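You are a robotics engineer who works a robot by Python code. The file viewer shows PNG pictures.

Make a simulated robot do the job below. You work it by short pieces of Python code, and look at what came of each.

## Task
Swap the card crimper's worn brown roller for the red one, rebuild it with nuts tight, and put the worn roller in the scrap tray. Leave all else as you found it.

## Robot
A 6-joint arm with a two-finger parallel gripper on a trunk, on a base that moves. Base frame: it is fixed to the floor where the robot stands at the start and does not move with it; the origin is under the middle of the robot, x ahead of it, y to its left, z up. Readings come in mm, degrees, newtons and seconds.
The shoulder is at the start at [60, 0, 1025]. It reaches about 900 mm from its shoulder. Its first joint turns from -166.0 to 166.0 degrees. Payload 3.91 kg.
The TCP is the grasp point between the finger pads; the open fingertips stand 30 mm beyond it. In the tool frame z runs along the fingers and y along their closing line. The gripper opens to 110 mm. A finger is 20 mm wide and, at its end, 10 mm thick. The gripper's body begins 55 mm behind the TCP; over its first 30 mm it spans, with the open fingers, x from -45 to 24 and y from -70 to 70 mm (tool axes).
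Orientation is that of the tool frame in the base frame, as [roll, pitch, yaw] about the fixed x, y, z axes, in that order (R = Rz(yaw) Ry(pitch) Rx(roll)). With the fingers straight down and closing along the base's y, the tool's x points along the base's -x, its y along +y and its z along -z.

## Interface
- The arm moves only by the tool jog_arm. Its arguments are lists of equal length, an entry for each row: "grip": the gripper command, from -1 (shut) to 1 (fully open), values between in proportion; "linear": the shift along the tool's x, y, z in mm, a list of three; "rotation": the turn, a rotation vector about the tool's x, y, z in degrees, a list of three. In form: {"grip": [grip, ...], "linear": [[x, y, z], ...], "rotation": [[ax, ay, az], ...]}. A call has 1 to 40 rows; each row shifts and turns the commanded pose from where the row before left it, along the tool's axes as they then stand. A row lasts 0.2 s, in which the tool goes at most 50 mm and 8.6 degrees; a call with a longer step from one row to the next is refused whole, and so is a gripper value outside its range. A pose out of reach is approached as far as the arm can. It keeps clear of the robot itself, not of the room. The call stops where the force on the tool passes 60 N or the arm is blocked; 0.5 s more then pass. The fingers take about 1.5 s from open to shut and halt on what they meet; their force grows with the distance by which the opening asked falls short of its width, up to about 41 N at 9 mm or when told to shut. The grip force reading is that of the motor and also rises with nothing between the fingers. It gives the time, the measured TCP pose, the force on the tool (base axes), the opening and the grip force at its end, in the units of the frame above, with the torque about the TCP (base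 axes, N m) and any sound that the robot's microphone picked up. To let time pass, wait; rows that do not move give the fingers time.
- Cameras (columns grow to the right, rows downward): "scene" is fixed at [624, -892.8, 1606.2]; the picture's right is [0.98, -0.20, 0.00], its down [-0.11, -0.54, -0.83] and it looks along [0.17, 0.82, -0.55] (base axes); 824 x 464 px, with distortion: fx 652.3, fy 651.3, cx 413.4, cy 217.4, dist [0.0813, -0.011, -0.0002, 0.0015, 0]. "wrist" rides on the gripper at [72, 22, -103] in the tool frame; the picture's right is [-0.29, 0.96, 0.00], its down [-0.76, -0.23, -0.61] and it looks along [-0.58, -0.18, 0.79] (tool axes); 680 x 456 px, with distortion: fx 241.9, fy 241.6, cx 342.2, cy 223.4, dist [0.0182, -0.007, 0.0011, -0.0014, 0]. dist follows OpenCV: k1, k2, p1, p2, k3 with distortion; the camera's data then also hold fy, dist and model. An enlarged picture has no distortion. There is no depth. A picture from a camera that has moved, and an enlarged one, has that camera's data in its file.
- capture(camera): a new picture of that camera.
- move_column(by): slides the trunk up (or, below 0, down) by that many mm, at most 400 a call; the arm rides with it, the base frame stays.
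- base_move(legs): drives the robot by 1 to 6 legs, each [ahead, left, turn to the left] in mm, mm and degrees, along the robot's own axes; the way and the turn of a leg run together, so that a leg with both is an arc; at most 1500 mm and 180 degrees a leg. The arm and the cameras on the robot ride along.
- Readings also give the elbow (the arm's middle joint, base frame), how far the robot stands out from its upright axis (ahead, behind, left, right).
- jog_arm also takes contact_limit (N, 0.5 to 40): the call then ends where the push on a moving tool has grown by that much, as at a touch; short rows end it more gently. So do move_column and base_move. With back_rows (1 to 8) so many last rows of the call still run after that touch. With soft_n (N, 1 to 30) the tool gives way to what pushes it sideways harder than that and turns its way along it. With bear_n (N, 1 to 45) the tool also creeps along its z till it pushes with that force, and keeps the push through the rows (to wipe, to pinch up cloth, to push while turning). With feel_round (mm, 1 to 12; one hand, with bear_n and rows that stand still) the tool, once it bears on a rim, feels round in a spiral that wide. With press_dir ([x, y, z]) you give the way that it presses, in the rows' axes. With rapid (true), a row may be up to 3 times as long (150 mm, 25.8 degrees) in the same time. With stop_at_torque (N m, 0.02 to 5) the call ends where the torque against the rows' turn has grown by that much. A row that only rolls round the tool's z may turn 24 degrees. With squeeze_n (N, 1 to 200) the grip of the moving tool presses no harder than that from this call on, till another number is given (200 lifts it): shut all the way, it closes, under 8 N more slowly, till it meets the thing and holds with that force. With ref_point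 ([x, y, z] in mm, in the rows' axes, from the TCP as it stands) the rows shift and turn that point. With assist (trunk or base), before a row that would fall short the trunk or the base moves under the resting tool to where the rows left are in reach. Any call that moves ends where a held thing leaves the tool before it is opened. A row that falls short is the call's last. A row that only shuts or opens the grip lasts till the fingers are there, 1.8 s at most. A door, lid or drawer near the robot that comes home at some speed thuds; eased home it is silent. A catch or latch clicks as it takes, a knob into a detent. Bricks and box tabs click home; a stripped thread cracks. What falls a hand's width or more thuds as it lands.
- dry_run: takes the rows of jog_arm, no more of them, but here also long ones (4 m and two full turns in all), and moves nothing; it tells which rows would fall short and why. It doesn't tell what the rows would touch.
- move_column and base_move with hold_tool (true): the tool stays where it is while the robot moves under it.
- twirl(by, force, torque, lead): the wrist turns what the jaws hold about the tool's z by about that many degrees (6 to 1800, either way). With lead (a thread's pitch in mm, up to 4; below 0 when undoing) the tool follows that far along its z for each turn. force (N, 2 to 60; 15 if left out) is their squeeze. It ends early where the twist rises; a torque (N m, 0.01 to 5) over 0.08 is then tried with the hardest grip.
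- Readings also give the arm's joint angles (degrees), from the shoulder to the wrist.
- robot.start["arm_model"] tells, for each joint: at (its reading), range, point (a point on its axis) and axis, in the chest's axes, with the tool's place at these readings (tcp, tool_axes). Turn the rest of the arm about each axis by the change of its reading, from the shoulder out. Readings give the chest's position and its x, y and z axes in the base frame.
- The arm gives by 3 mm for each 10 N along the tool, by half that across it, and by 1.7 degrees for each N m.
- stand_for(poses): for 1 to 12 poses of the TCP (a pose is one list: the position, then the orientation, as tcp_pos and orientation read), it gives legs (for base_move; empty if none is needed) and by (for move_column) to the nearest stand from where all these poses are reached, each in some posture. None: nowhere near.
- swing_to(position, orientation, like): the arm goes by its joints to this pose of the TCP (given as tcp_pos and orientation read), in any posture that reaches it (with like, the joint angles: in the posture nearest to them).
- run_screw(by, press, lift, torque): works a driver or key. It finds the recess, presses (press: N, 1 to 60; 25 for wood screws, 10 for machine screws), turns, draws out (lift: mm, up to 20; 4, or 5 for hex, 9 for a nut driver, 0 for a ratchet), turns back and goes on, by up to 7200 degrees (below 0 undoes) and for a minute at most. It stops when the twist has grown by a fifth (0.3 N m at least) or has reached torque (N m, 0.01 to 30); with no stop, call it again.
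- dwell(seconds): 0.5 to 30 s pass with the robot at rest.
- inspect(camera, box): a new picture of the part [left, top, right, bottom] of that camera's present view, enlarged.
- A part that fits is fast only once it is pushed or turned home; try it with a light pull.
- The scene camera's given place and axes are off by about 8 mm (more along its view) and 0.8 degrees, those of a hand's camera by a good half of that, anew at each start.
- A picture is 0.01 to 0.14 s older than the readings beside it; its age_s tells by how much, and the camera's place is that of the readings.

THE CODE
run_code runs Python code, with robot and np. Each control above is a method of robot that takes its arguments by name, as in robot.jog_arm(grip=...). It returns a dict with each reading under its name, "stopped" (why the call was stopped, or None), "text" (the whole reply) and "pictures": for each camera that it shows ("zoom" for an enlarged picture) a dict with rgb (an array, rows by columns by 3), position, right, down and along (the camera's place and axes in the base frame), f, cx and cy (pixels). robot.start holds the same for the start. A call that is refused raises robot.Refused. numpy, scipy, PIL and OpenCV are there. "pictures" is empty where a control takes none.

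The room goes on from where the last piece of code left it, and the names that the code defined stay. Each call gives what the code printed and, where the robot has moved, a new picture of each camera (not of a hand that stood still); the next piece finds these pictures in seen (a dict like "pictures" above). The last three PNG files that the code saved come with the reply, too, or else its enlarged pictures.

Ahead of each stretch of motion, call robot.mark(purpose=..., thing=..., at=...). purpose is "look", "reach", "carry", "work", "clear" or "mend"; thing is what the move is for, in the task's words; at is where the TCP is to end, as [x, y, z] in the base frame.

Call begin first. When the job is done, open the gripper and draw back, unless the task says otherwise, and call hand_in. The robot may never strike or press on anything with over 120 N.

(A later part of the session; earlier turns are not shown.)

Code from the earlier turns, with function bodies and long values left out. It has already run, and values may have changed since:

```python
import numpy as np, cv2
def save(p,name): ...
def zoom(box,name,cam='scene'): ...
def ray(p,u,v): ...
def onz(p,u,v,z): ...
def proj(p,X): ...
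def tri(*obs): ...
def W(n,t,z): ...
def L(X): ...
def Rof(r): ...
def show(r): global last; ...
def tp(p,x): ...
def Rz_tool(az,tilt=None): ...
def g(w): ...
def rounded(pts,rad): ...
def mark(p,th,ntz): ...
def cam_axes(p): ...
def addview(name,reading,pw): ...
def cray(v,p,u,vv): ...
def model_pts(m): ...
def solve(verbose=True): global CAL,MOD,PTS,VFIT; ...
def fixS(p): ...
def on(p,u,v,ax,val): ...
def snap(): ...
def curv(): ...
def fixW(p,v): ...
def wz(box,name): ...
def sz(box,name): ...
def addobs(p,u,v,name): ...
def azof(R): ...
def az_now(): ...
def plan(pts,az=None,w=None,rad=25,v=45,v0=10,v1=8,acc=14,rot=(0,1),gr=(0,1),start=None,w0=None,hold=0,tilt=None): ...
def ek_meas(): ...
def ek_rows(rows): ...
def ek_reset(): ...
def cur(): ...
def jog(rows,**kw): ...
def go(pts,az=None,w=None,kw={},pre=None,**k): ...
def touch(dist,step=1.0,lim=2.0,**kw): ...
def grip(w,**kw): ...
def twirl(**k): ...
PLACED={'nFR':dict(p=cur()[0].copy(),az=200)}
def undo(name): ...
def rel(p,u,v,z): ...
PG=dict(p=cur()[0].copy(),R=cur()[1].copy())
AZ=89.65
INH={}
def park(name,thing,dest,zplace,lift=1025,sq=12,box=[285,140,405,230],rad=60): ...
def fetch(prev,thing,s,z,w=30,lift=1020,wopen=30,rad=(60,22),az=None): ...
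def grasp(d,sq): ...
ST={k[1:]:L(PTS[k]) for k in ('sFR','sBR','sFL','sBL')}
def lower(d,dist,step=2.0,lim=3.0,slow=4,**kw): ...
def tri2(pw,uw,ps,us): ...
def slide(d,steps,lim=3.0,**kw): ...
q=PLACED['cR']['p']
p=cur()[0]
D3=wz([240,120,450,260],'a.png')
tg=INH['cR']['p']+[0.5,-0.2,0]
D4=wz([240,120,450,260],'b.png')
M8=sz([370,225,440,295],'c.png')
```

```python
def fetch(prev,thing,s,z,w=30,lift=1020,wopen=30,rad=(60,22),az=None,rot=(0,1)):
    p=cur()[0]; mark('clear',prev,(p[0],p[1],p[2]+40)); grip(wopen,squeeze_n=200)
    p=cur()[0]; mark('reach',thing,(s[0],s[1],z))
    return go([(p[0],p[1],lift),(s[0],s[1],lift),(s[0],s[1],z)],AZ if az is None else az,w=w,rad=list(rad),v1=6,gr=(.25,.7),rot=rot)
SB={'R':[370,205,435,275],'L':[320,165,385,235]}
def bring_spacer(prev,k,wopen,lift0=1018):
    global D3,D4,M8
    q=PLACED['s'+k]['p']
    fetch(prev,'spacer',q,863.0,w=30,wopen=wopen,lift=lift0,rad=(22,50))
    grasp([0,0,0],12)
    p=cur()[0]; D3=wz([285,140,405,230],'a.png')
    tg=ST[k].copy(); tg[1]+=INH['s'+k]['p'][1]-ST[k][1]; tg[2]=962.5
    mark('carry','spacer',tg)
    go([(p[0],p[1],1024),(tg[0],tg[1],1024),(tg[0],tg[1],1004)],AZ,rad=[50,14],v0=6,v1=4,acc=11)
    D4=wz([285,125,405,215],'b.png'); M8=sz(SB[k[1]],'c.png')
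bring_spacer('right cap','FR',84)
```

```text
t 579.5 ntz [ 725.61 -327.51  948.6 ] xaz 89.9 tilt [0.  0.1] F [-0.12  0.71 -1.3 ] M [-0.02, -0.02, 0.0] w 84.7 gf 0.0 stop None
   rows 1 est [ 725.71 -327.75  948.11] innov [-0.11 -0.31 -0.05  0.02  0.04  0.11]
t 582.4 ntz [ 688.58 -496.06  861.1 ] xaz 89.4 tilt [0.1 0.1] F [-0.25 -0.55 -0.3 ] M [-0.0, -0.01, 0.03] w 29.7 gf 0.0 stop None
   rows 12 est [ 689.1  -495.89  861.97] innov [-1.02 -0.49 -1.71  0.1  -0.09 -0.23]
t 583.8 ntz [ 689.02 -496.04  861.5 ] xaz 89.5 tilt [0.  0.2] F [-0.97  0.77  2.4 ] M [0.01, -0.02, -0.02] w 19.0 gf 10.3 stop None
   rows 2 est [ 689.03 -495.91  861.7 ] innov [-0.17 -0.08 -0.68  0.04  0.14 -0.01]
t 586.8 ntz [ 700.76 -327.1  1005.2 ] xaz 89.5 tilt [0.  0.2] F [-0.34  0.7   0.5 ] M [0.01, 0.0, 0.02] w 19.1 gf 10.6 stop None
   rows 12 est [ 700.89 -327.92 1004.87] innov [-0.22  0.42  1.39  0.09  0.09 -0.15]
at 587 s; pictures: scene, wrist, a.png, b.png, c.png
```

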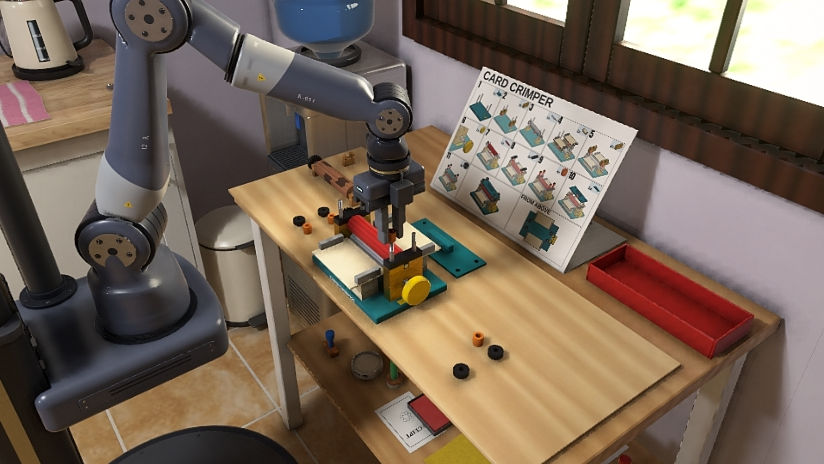

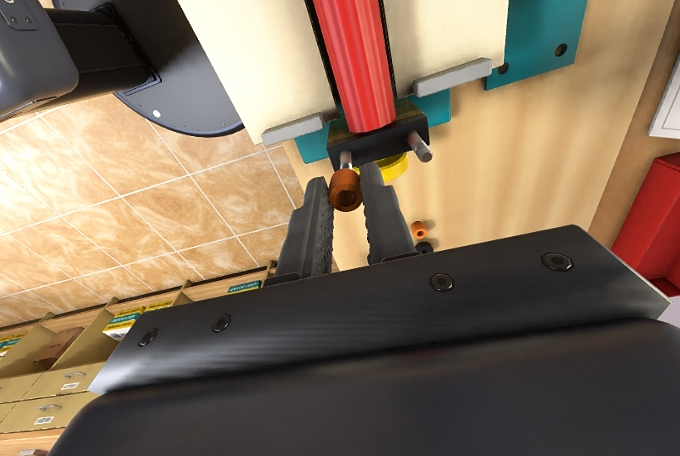

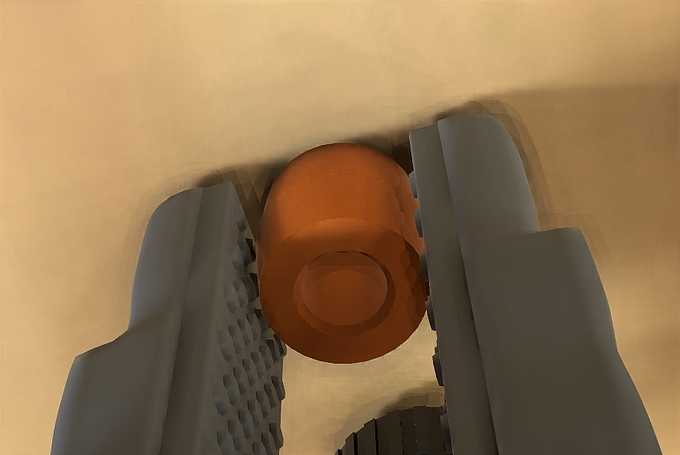

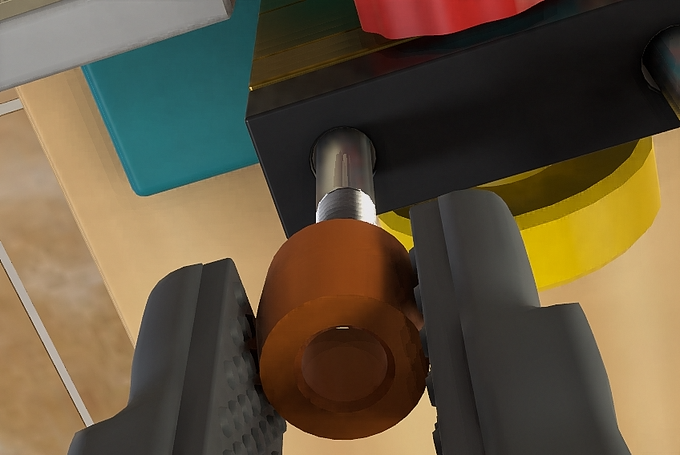

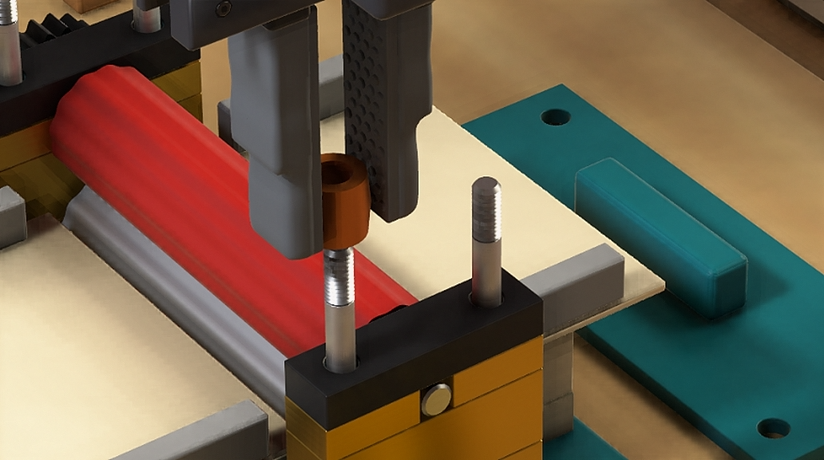

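```python
def seat_spacer(k,uw,us):
    global D4,M8
    X,e=tri2(D4,uw,M8,us); d=ST[k]-X; print(X,e,'stud-hole',d)
    assert np.hypot(*d[:2])<2.5
    p=cur()[0]; trav=X[2]-947.4; mark('carry','spacer',(p[0]+d[0],p[1]+d[1],p[2]-trav))
    mid=trav-10.5-9.5; n=int(np.ceil(mid/4.5))
    r=slide(d,[1,2,2,2.5,3]+[mid/n]*n+[3,2.5,2,1.5,1,1,1,1,1],lim=3)
    print('travel',p[2]-cur()[0][2],'expected',trav)
    return p[2]-cur()[0][2]-trav
err=seat_spacer('FR',(343,368),(334,172))
if abs(err)<1.8:
    K9=sz([370,205,435,275],'a.png')
    bring_spacer('spacer','BR',30)
```

```text
[ 700.86 -327.61  989.67] [0.4, 0.4] stud-hole [  0.13  -0.38 -22.73]
t 590.8 ntz [ 702.22 -328.97  963.7 ] xaz 89.5 tilt [0.  0.2] F [0.44 0.24 1.6 ] M [-0.02, -0.0, 0.01] w 19.1 gf 10.4 stop stopped in row 17: the force on the tool changed by as much as was asked; the commanded pose now lies on the row's line, as far along as the tool got
   est [ 701.67 -328.64  963.28]
travel 41.59078720445393 expected 42.27325977209898
t 591.3 ntz [ 702.07 -327.37  963.  ] xaz 89.5 tilt [0.  0.2] F [-0.67 -0.03  0.1 ] M [-0.0, 0.01, 0.02] w 29.7 gf 0.1 stop None
   rows 1 est [ 701.79 -328.33  962.98] innov [ 0.32  0.85 -0.6   0.03  0.06 -0.06]
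t 594.2 ntz [ 759.29 -497.28  864.3 ] xaz 89.9 tilt [ 0.1 -0. ] F [ 0.07 -0.58 -1.3 ] M [-0.04, -0.01, -0.01] w 29.7 gf 0.0 stop None
   rows 12 est [ 759.43 -495.8   863.68] innov [-0.4  -1.19  1.07 -0.02 -0.12  0.19]
t 595.4 ntz [ 759.6  -497.31  864.6 ] xaz 89.9 tilt [ 0. -0.] F [ 0.45 -1.19  1.9 ] M [0.01, -0.05, 0.01] w 19.0 gf 11.0 stop None
   rows 2 est [ 759.48 -496.02  863.95] innov [ 0.09 -0.59  0.7  -0.02  0.03  0.12]
t 598.1 ntz [ 748.98 -325.37 1001.9 ] xaz 89.9 tilt [ 0. -0.] F [ 0.23 -0.21  0.7 ] M [-0.03, 0.03, 0.01] w 19.0 gf 10.5 stop None
   rows 12 est [ 748.64 -326.05 1002.63] innov [-0.66  1.5  -2.19 -0.09  0.04  0.17]
at 598 s; pictures: scene, wrist, a.png, b.png, c.png
```

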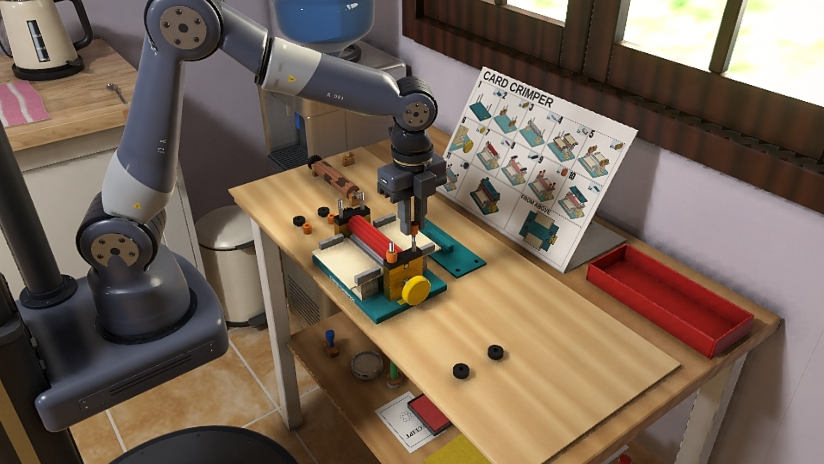

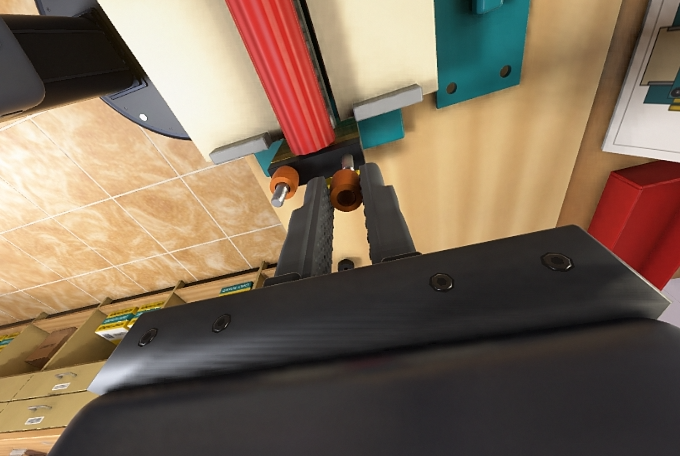

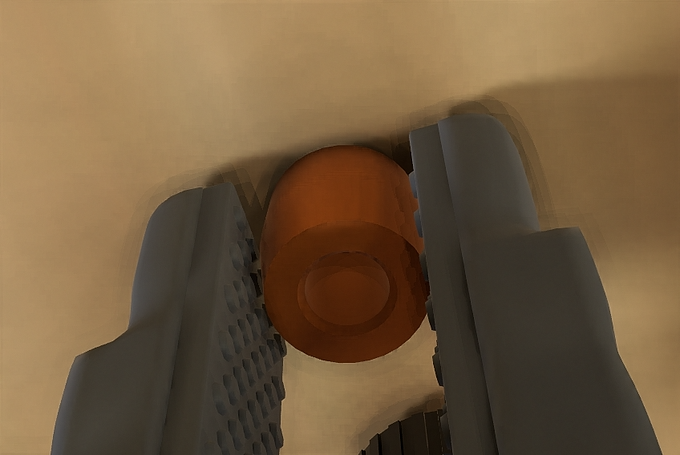

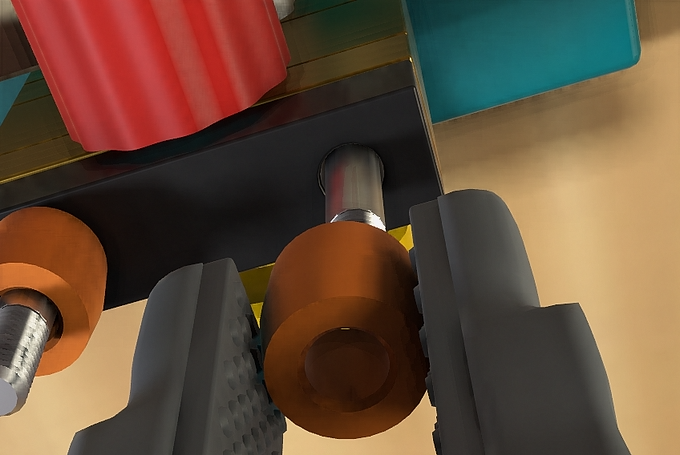

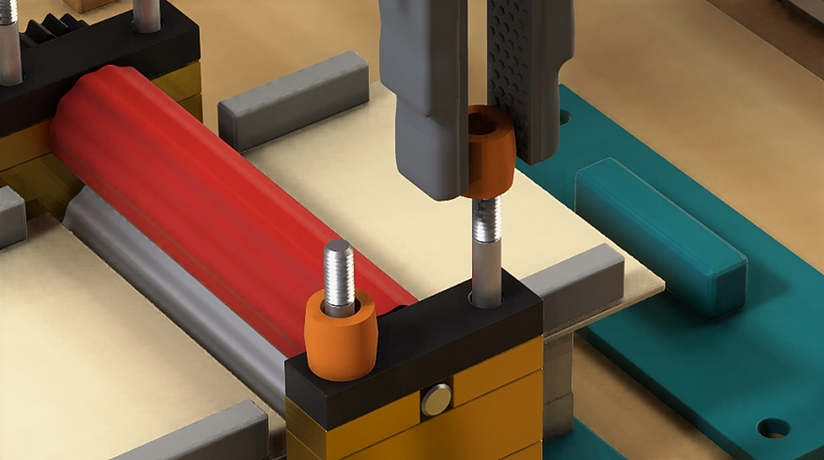

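```python
err=seat_spacer('BR',(347,368),(480,123))
if abs(err)<1.8:
    bring_spacer('spacer','FL',30)
```

```text
[ 748.59 -326.21  984.85] [0.3, 0.3] stud-hole [  0.48  -2.05 -17.91]
t 601.8 ntz [ 750.81 -327.4   964.  ] xaz 89.9 tilt [0.  0.1] F [1.09 0.71 1.8 ] M [-0.01, 0.0, -0.01] w 19.0 gf 11.4 stop stopped in row 16: the force on the tool changed by as much as was asked; the commanded pose now lies on the row's line, as far along as the tool got
   est [ 749.63 -327.79  964.57]
travel 38.05413860825797 expected 37.4462571446237
t 602.3 ntz [ 748.78 -328.24  962.9 ] xaz 89.9 tilt [0.  0.1] F [ 0.09 -0.04  0.1 ] M [0.02, 0.02, -0.01] w 29.8 gf 0.1 stop None
   rows 1 est [ 749.35 -327.99  963.77] innov [-0.77 -0.55 -1.59  0.04  0.07  0.03]
t 605.6 ntz [689.3  -32.12 863.1 ] xaz 89.8 tilt [-0.  -0.2] F [-0.38  0.61  0.8 ] M [0.01, 0.03, 0.0] w 29.8 gf 0.1 stop None
   rows 14 est [689.56 -32.65 862.84] innov [-0.36 -1.2  -0.16 -0.28 -0.08  0.15]
t 606.8 ntz [690.07 -32.36 863.  ] xaz 89.7 tilt [-0.1 -0.2] F [-0.44 -0.24 -0.9 ] M [-0.02, -0.02, 0.02] w 19.0 gf 11.0 stop None
   rows 2 est [689.82 -32.49 862.69] innov [ 0.59  0.39 -0.32 -0.18  0.03 -0.05]
t 609.3 ntz [ 702.14 -158.73 1005.  ] xaz 89.7 tilt [-0.  -0.2] F [-0.16 -0.59  0.7 ] M [-0.01, 0.0, 0.0] w 19.0 gf 10.9 stop None
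   rows 11 est [ 701.76 -158.56 1004.2 ] innov [-0.38  0.18  0.28 -0.19 -0.08  0.07]
at 609 s; pictures: scene, wrist, a.png, b.png, c.png
```

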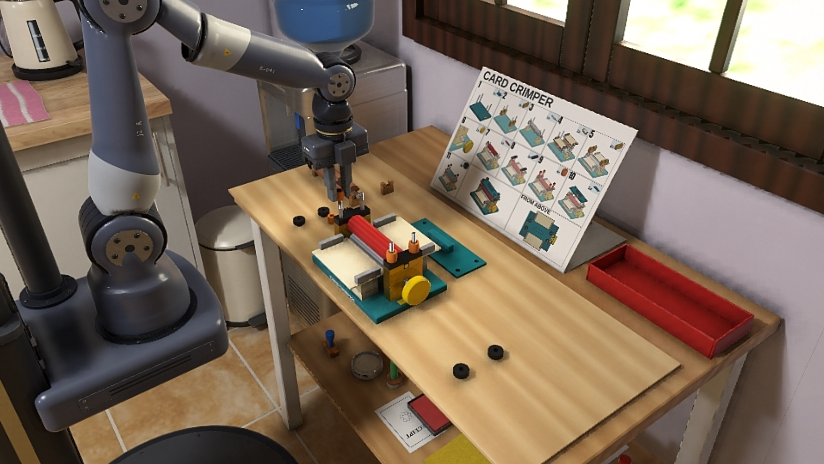

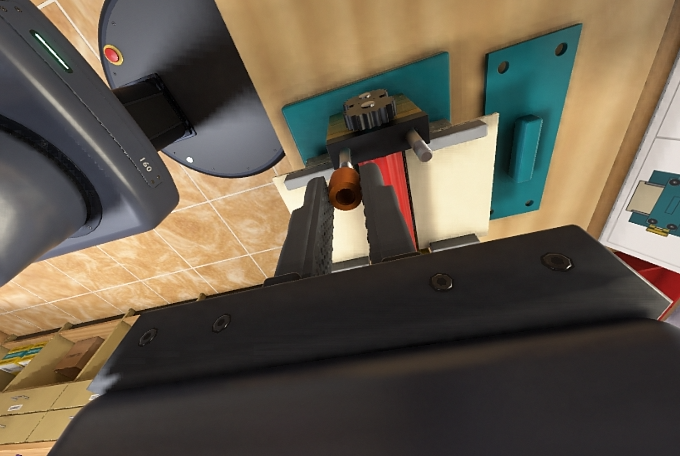

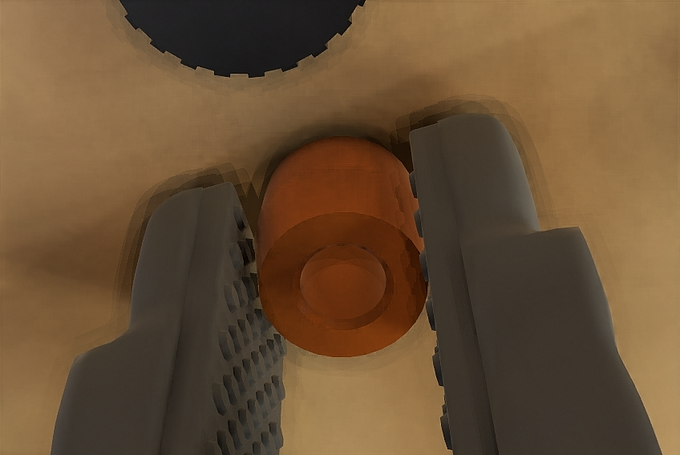

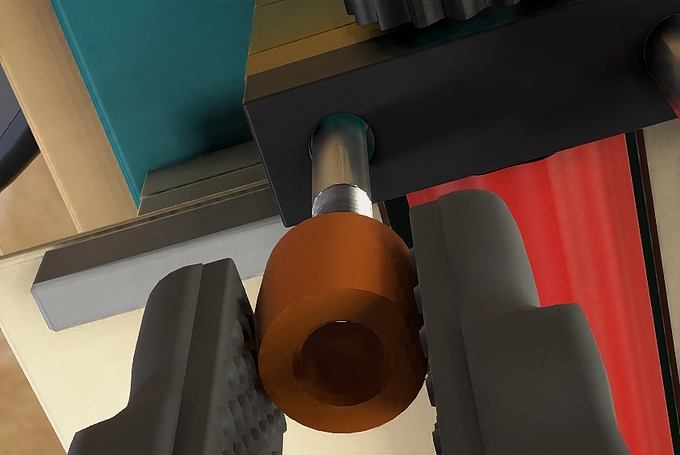

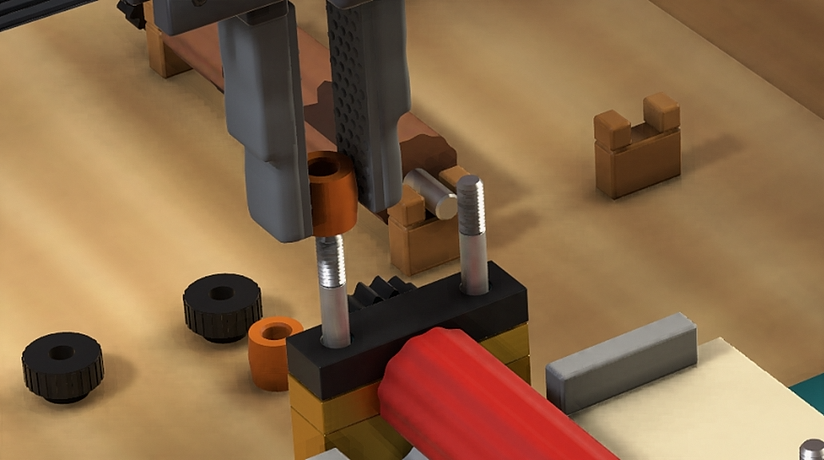

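```python
err=seat_spacer('FL',(342,361),(324,167))
if abs(err)<1.8:
    bring_spacer('spacer','BL',30)
```

```text
[ 702.   -158.02  988.07] [0.6, 0.6] stud-hole [ -0.03  -0.25 -21.13]
t 611.4 ntz [ 702.66 -157.1   988.3 ] xaz 89.7 tilt [-0.  -0.3] F [-0.17 -0.14 -0.2 ] M [-0.07, -0.0, 0.02] w 19.0 gf 10.9 stop stopped in row 8: the force on the tool changed by as much as was asked; the commanded pose now lies on the row's line, as far along as the tool got
   est [ 702.11 -158.04  988.4 ]
travel 15.796898526681503 expected 40.673102382589946
at 611 s; pictures: scene, wrist
```

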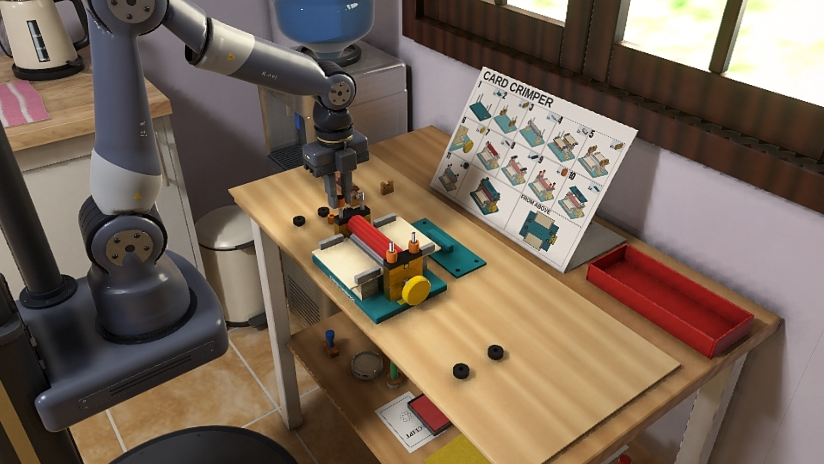

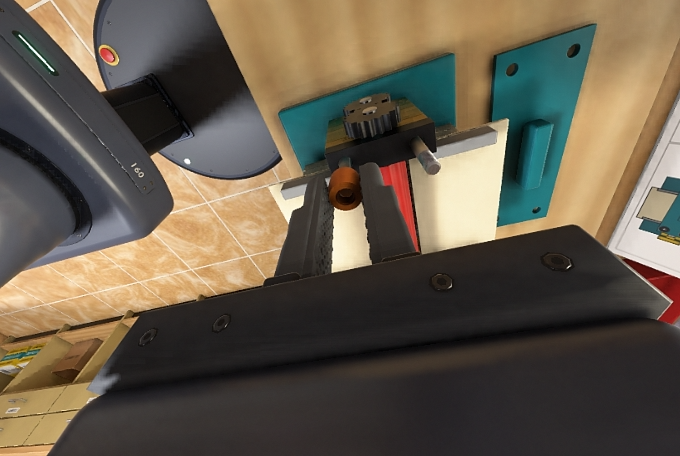

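```python
D4=wz([285,125,405,215],'b.png'); M8=sz([325,180,365,225],'c.png')
r=show(robot.dwell(seconds=0.5)); print(L(r['mean force']))
```

```text
t 611.9 ntz [ 702.66 -157.1   988.3 ] xaz 89.7 tilt [-0.  -0.3] F [ 0.12 -0.71  0.4 ] M [-0.05, 0.08, 0.01] w 19.0 gf 10.7 stop None
[-0.12 -0.76 -0.21]
at 612 s; pictures: scene, wrist, b.png, c.png
```

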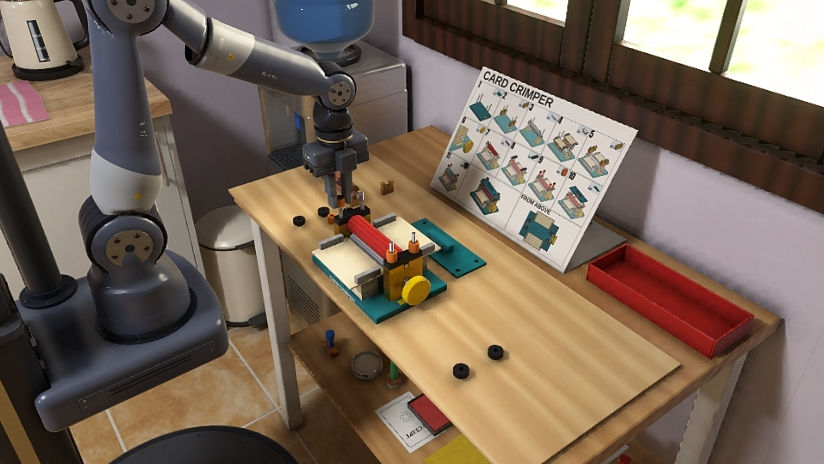

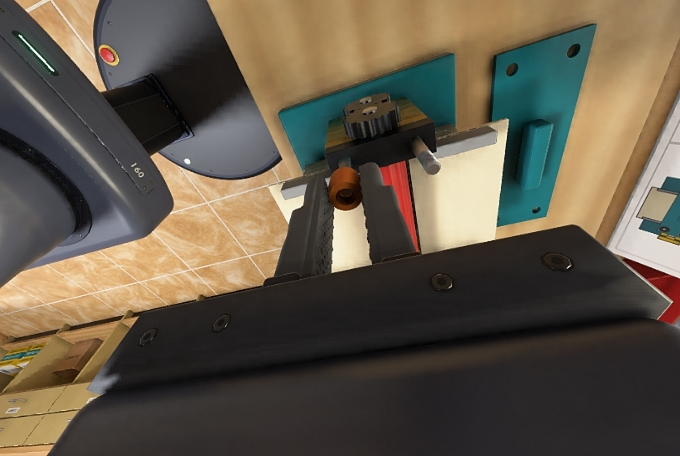

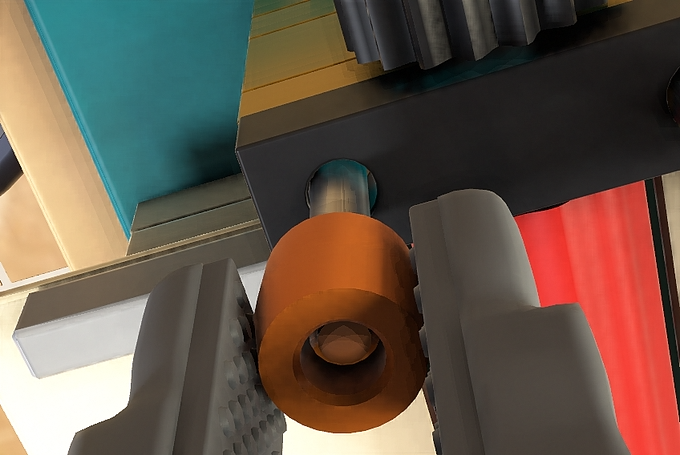

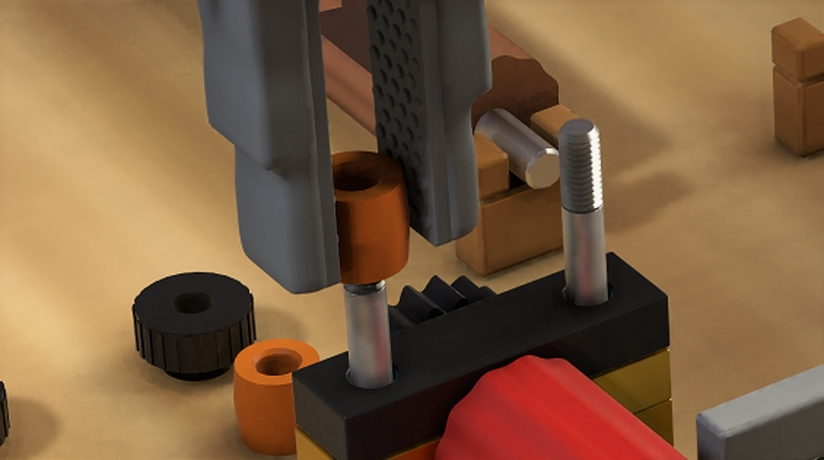

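```python
p=cur()[0]; mark('carry','spacer',(p[0],p[1]-.7,963.5))
r=slide((0,-0.7),[1,2.5,3.5,4,4,3,2.5,2,1.5,1,1,1,1],lim=4)
print(cur()[0][2]-963.5)
if abs(cur()[0][2]-963.5)<1.8:
    bring_spacer('spacer','BL',30)
```

```text
t 615.2 ntz [ 703.04 -157.72  962.6 ] xaz 89.7 tilt [-0.  -0.3] F [-1.08  0.27  2.3 ] M [-0.0, 0.01, 0.0] w 19.0 gf 10.7 stop stopped in row 13: the force on the tool changed by as much as was asked; the commanded pose now lies on the row's line, as far along as the tool got
   est [ 702.45 -158.24  963.09]
-0.40633100419188395
t 615.8 ntz [ 702.82 -158.93  963.8 ] xaz 89.8 tilt [0.3 0.2] F [-0.22 -0.01  0.2 ] M [0.01, -0.04, 0.03] w 30.1 gf 0.1 stop None
   rows 1 est [ 702.67 -158.61  963.16] innov [ 0.67 -1.18  0.12  0.43 -0.08  0.07]
t 618.5 ntz [751.03 -31.35 863.3 ] xaz 89.7 tilt [0.4 0.2] F [-1.12 -0.04 -0.5 ] M [0.01, -0.03, 0.01] w 30.1 gf 0.1 stop None
   rows 11 est [750.68 -31.92 862.92] innov [ 0.67  0.45 -0.19  0.25 -0.22  0.1 ]
t 619.7 ntz [751.18 -31.97 863.6 ] xaz 89.3 tilt [0.3 0.1] F [0.45 0.02 1.3 ] M [0.04, 0.02, 0.01] w 18.6 gf 11.0 stop None
   rows 2 est [750.78 -32.06 863.33] innov [ 0.18 -0.39  1.1   0.06 -0.13 -0.4 ]
t 622.2 ntz [ 749.97 -159.57 1002.6 ] xaz 89.4 tilt [0.2 0.1] F [ 0.34 -0.7  -0.2 ] M [0.0, 0.01, -0.01] w 18.6 gf 10.9 stop None
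   rows 11 est [ 750.03 -159.66 1003.4 ] innov [ 0.06 -0.29 -1.05  0.09 -0.11 -0.28]
at 622 s; pictures: scene, wrist, a.png, b.png, c.png
```

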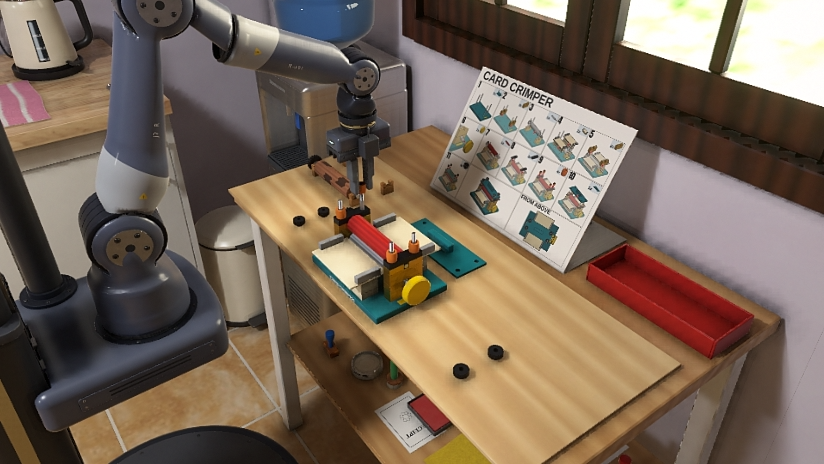

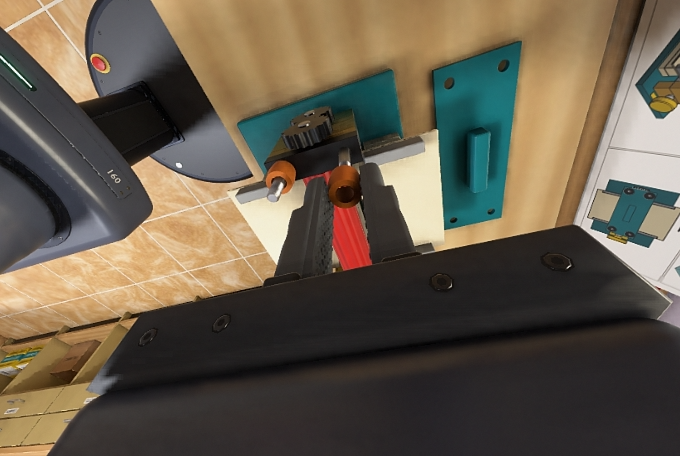

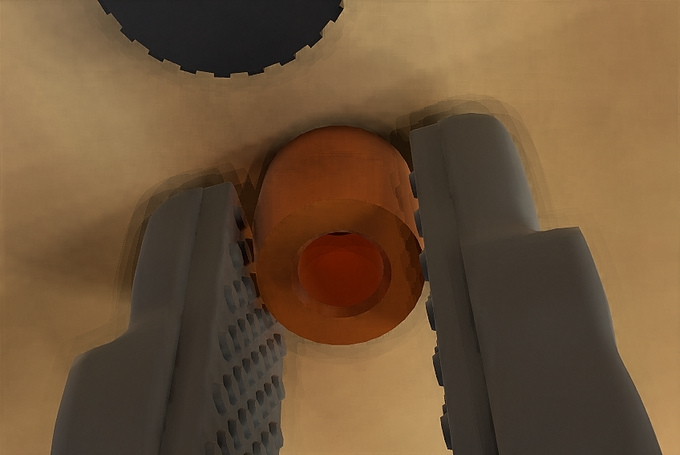

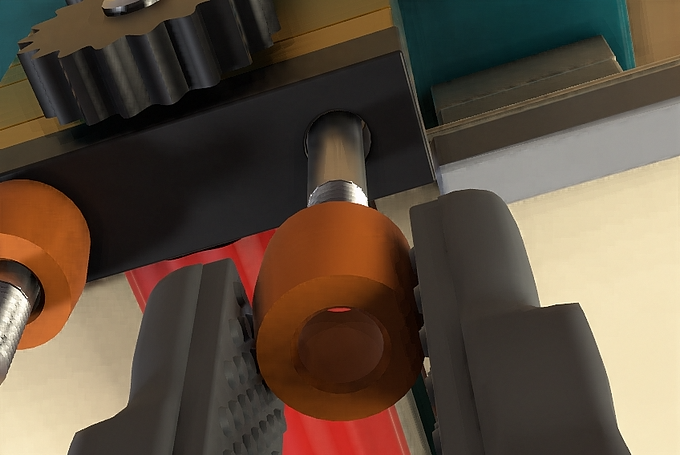

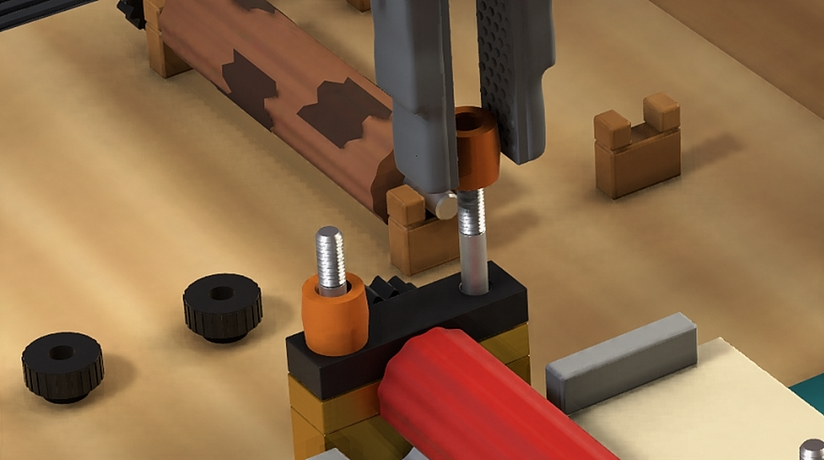

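```python
def seat_spacer(k,uw,us,bias=(-0.3,-0.4,0)):
    X,e=tri2(D4,uw,M8,us); d=ST[k]-X+bias; print(X,e,'stud-hole',d)
    assert np.hypot(*d[:2])<2.5
    p=cur()[0]; trav=X[2]-947.4; mark('carry','spacer',(p[0]+d[0],p[1]+d[1],p[2]-trav))
    mid=trav-10.5-9.5; n=int(np.ceil(mid/4.5))
    r=slide(d,[1,2,2,2.5,3]+[mid/n]*n+[3,2.5,2,1.5,1,1,1,1,1],lim=4)
    print('travel',p[2]-cur()[0][2],'expected',trav)
    return p[2]-cur()[0][2]-trav
err=seat_spacer('BL',(340,349),(467,121))
if abs(err)<1.8:
    q=PLACED['plate']['p']
    fetch('spacer','top plate',q,q[2],w=30,wopen=30,lift=1018,rad=(22,55))
    G4=wz([190,0,270,54],'a.png'); G2=wz([265,60,425,260],'b.png'); G5=sz([325,165,495,290],'c.png')
```

```text
[ 750.43 -157.93  986.17] [0.3, 0.3] stud-hole [ -0.68  -1.02 -19.23]
t 623.7 ntz [ 749.99 -160.24 1000.7 ] xaz 89.3 tilt [0.3 0.1] F [-0.13 -0.05  0.8 ] M [0.01, -0.02, 0.0] w 18.6 gf 10.7 stop stopped in row 5: the force on the tool changed by as much as was asked; the commanded pose now lies on the row's line, as far along as the tool got
   est [ 749.5  -161.04 1000.6 ]
travel 2.8073645987623195 expected 38.7651196832079
at 624 s; pictures: scene, wrist
```

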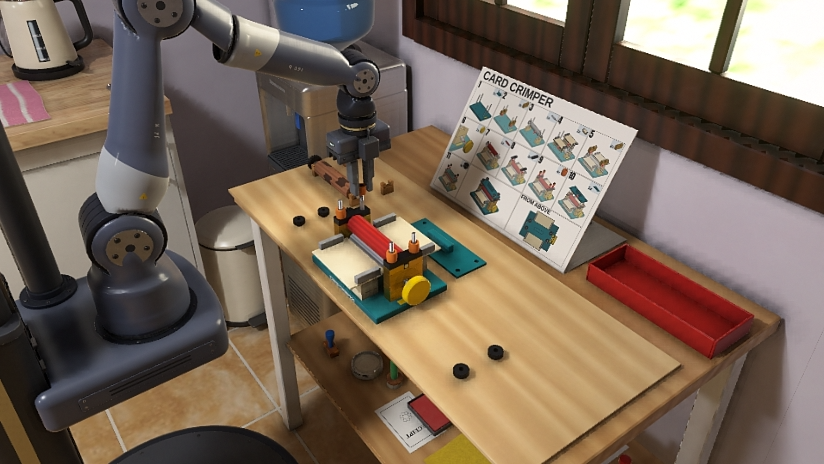

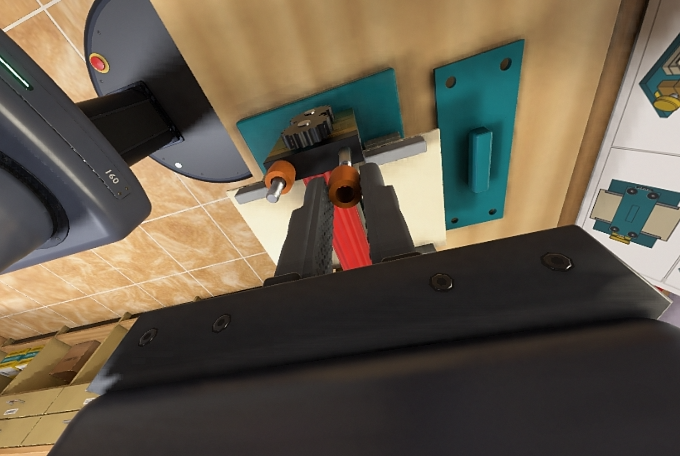

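```python
D4=wz([285,125,405,215],'b.png'); M8=sz([345,165,385,220],'c.png')
```

```text
at 624 s; pictures: b.png, c.png
```

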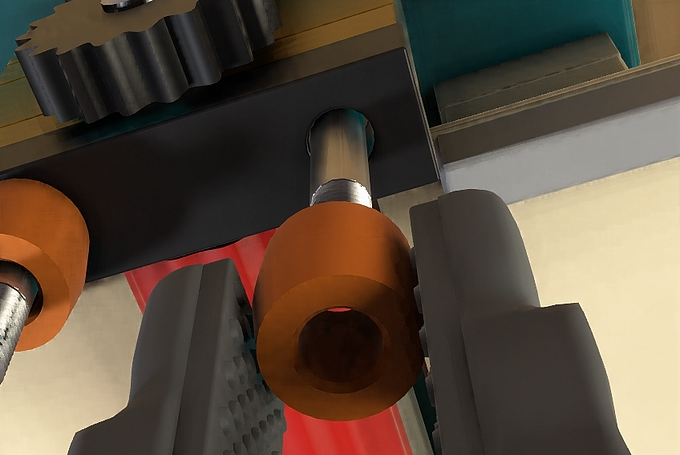

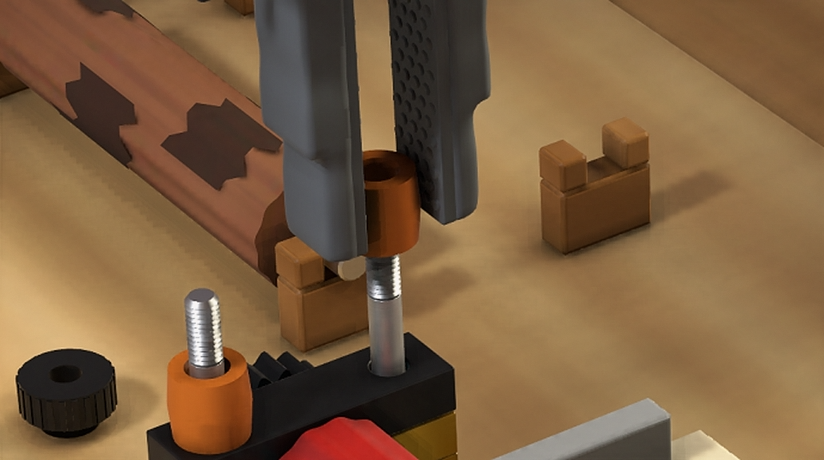

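```python
X,e=tri2(D4,(340,349),M8,(377,171)); Y,f=tri2(D4,(340,141),M8,(387,367)); print(X,e,Y,f,ST['BL']-X,Y-X)
print('by wrist only',on(D4,340,349,2,cur()[0][2]-17.2), 'stud FL tip',on(M8,201,295,2,966.94), ST['FL'])
for zz in (983.3,984.3): print(zz,on(D4,340,349,2,zz),on(M8,377,171,2,zz))
print('stud line in wrist', proj(D4,W(*ST['BL'])), proj(D4,W(ST['BL'][0],ST['BL'][1],947)),proj(D4,W(ST['BL'][0],ST['BL'][1],928.7)),proj(D4,W(ST['BL'][0],ST['BL'][1],983.5)))
print('in scene',proj(M8,W(ST['BL'][0],ST['BL'][1],983.5)),proj(M8,W(ST['BL'][0],ST['BL'][1],947)),proj(M8,W(ST['BL'][0],ST['BL'][1],928.7)))
r=show(robot.dwell(seconds=0.5)); print(L(r['mean force']))
```

```text
[ 749.44 -159.71  983.02] [0.1, 0.1] [ 750.52 -157.94  928.91] [0.4, 0.4] [  0.61   1.16 -16.08] [  1.08   1.77 -54.11]
by wrist only [ 749.62 -159.57  983.4 ] stud FL tip [ 702.12 -158.62  966.94] [ 701.97 -158.27  966.94]
983.3 [ 749.6  -159.63  983.3 ] [ 749.05 -160.08  983.3 ]
984.3 [ 749.76 -159.06  984.3 ] [ 748.17 -161.54  984.3 ]
stud line in wrist [[338.93 268.57]] [[336.84 198.04]] [[335.26 144.68]] [[341.05 340.27]]
in scene [[376.99 166.06]] [[384.7  302.39]] [[388.48 369.13]]
t 624.2 ntz [ 749.72 -160.11 1000.7 ] xaz 89.3 tilt [0.4 0.1] F [ 1.84 -0.06  1.  ] M [0.03, -0.1, 0.01] w 18.6 gf 10.9 stop None
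[0.96 0.2  0.62]
at 624 s; pictures: scene, wrist
```

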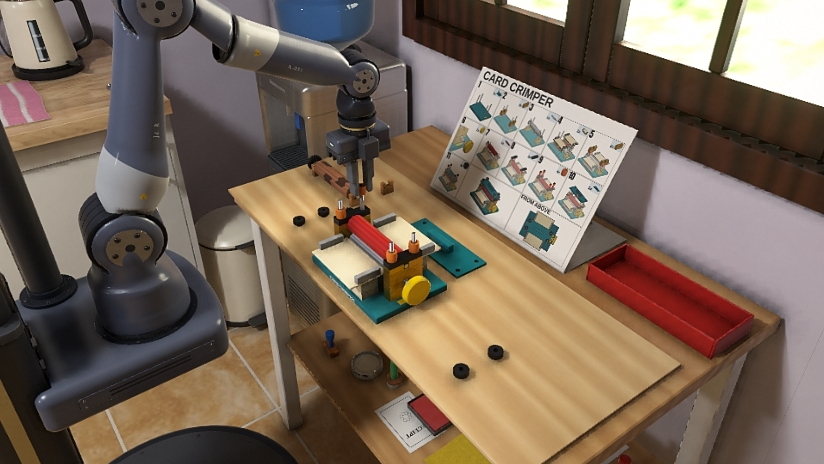

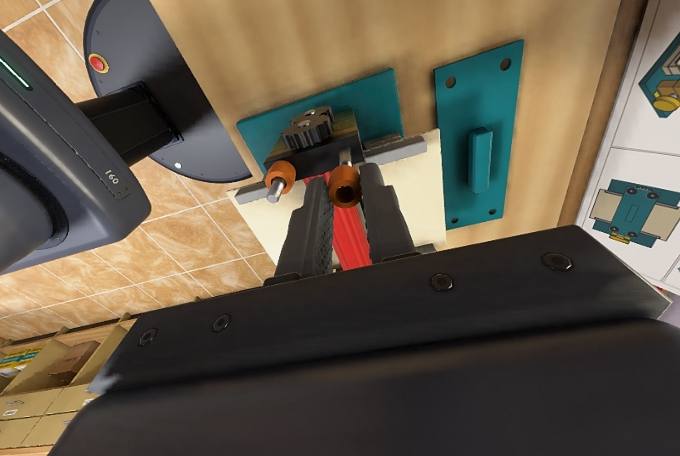

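```python
p=cur()[0]; mark('carry','spacer',(p[0]+.8,p[1]+1,964.8))
r=slide((0.8,1.0),[0.2,1,2,2.5,3.5,4,4,4,4,3,2.5,2,1.5,1,1,1,1,1],lim=4)
print(cur()[0][2]-964.8)
if abs(cur()[0][2]-964.8)<1.8:
    q=PLACED['plate']['p']
    fetch('spacer','top plate',q,q[2],w=30,wopen=30,lift=1018,rad=(22,55))
    G4=wz([190,0,270,54],'a.png'); G2=wz([265,60,425,260],'b.png'); G5=sz([325,165,495,290],'c.png')
```

```text
t 628.1 ntz [ 748.27 -159.68  964.  ] xaz 89.3 tilt [0.3 0.1] F [1.44 0.99 1.8 ] M [0.04, -0.03, -0.02] w 18.6 gf 10.5 stop stopped in row 17: the force on the tool changed by as much as was asked; the commanded pose now lies on the row's line, as far along as the tool got
   est [ 749.44 -160.22  964.38]
-0.41619056756417194
t 628.7 ntz [ 748.22 -159.54  964.  ] xaz 89.3 tilt [0.2 0.1] F [-0.08  0.8   0.1 ] M [0.01, 0.02, 0.02] w 30.0 gf 0.2 stop None
   rows 1 est [ 749.11 -160.22  964.39] innov [-1.    0.    0.02  0.01 -0.01 -0.07]
t 631.3 ntz [ 879.75 -242.38  868.5 ] xaz 89.8 tilt [-0.2  0.1] F [0.79 0.52 0.5 ] M [0.02, 0.01, 0.0] w 30.0 gf 0.1 stop None
   rows 11 est [ 880.12 -242.99  869.24] innov [ 0.01  1.25 -0.83  0.01  0.25  0.16]
at 631 s; pictures: scene, wrist, a.png, b.png, c.png
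```

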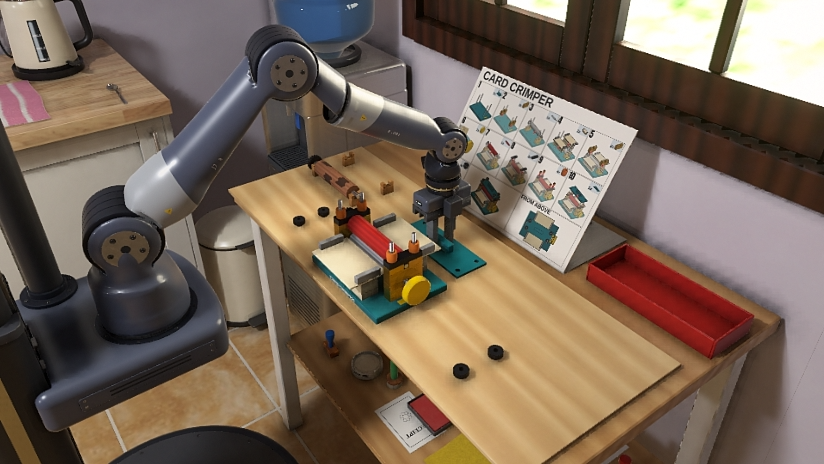

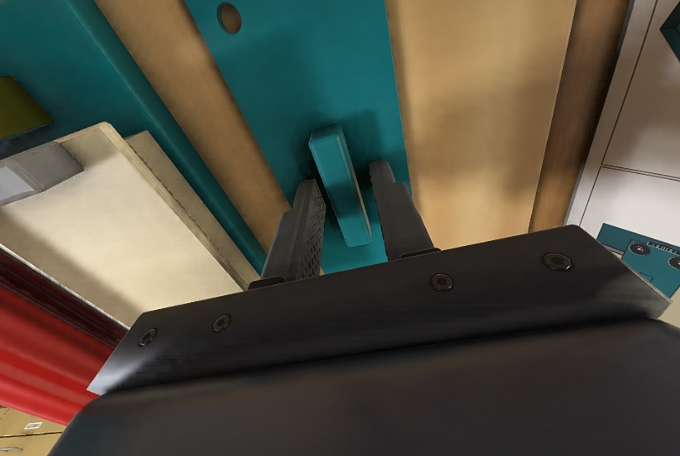

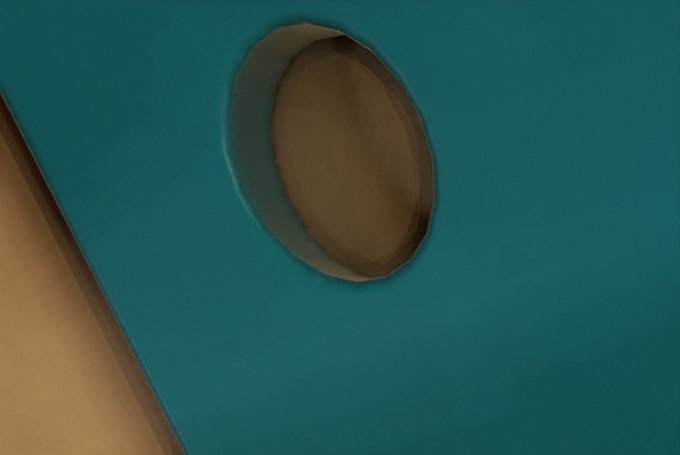

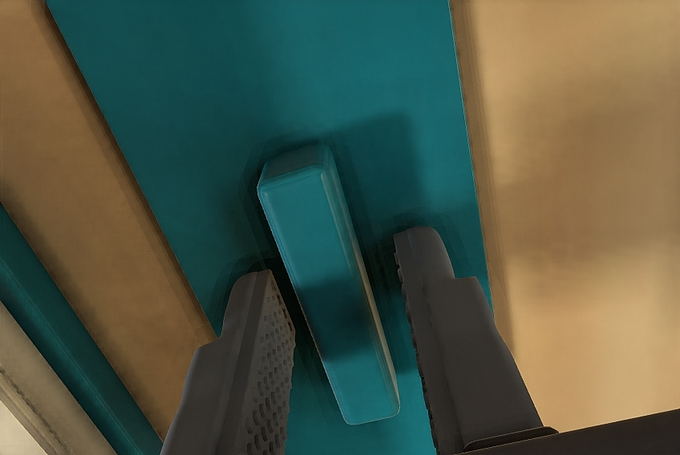

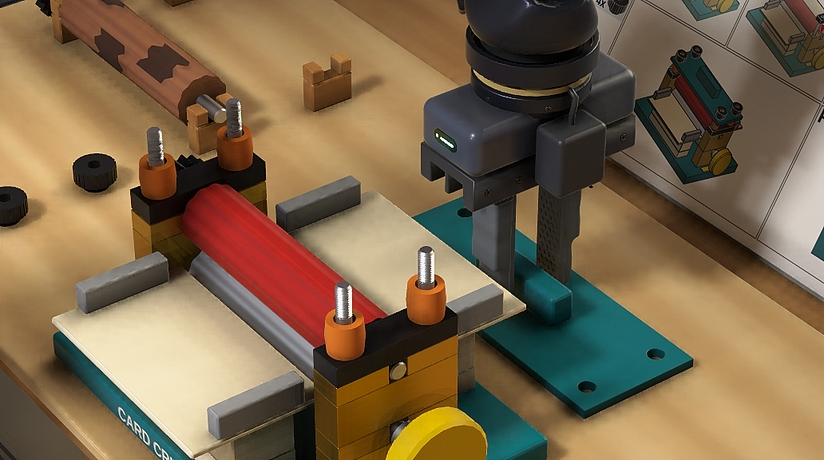

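```python
r=grasp([-0.3,-1.2,0.4],35)
p=cur()[0]; G4=wz([190,0,270,54],'a.png')
tg=PG['p']+[1.0,0,0]; print(tg)
mark('carry','top plate',tg)
r=go([(p[0],p[1],1040),(tg[0],tg[1],1040),(tg[0],tg[1],1011)],89.7,rad=[60,22],v0=5,v1=4,acc=9,v=40)
G4=wz([170,0,290,80],'a.png'); G5=sz([372,205,432,255],'b.png'); G6=sz([322,175,382,225],'c.png')
```

```text
t 633.0 ntz [ 880.07 -243.84  868.9 ] xaz 89.8 tilt [-0.2  0.1] F [ 0.27 -0.12  1.3 ] M [-0.15, -0.12, -0.03] w 15.6 gf 31.9 stop None
   rows 2 est [ 880.01 -244.3   869.54] innov [ 0.54 -0.32 -0.24 -0.03  0.15  0.1 ]
[ 725.99 -244.6   987.8 ]
t 635.9 ntz [ 725.01 -246.3  1012.  ] xaz 89.8 tilt [-0.2  0.1] F [-0.42  0.52 -4.1 ] M [0.0, 0.0, 0.0] w 15.6 gf 31.6 stop None
   rows 13 est [ 725.35 -245.8  1011.44] innov [-1.12 -1.95  0.7  -0.02  0.22  0.14]
at 636 s; pictures: scene, wrist, a.png, b.png, c.png
```

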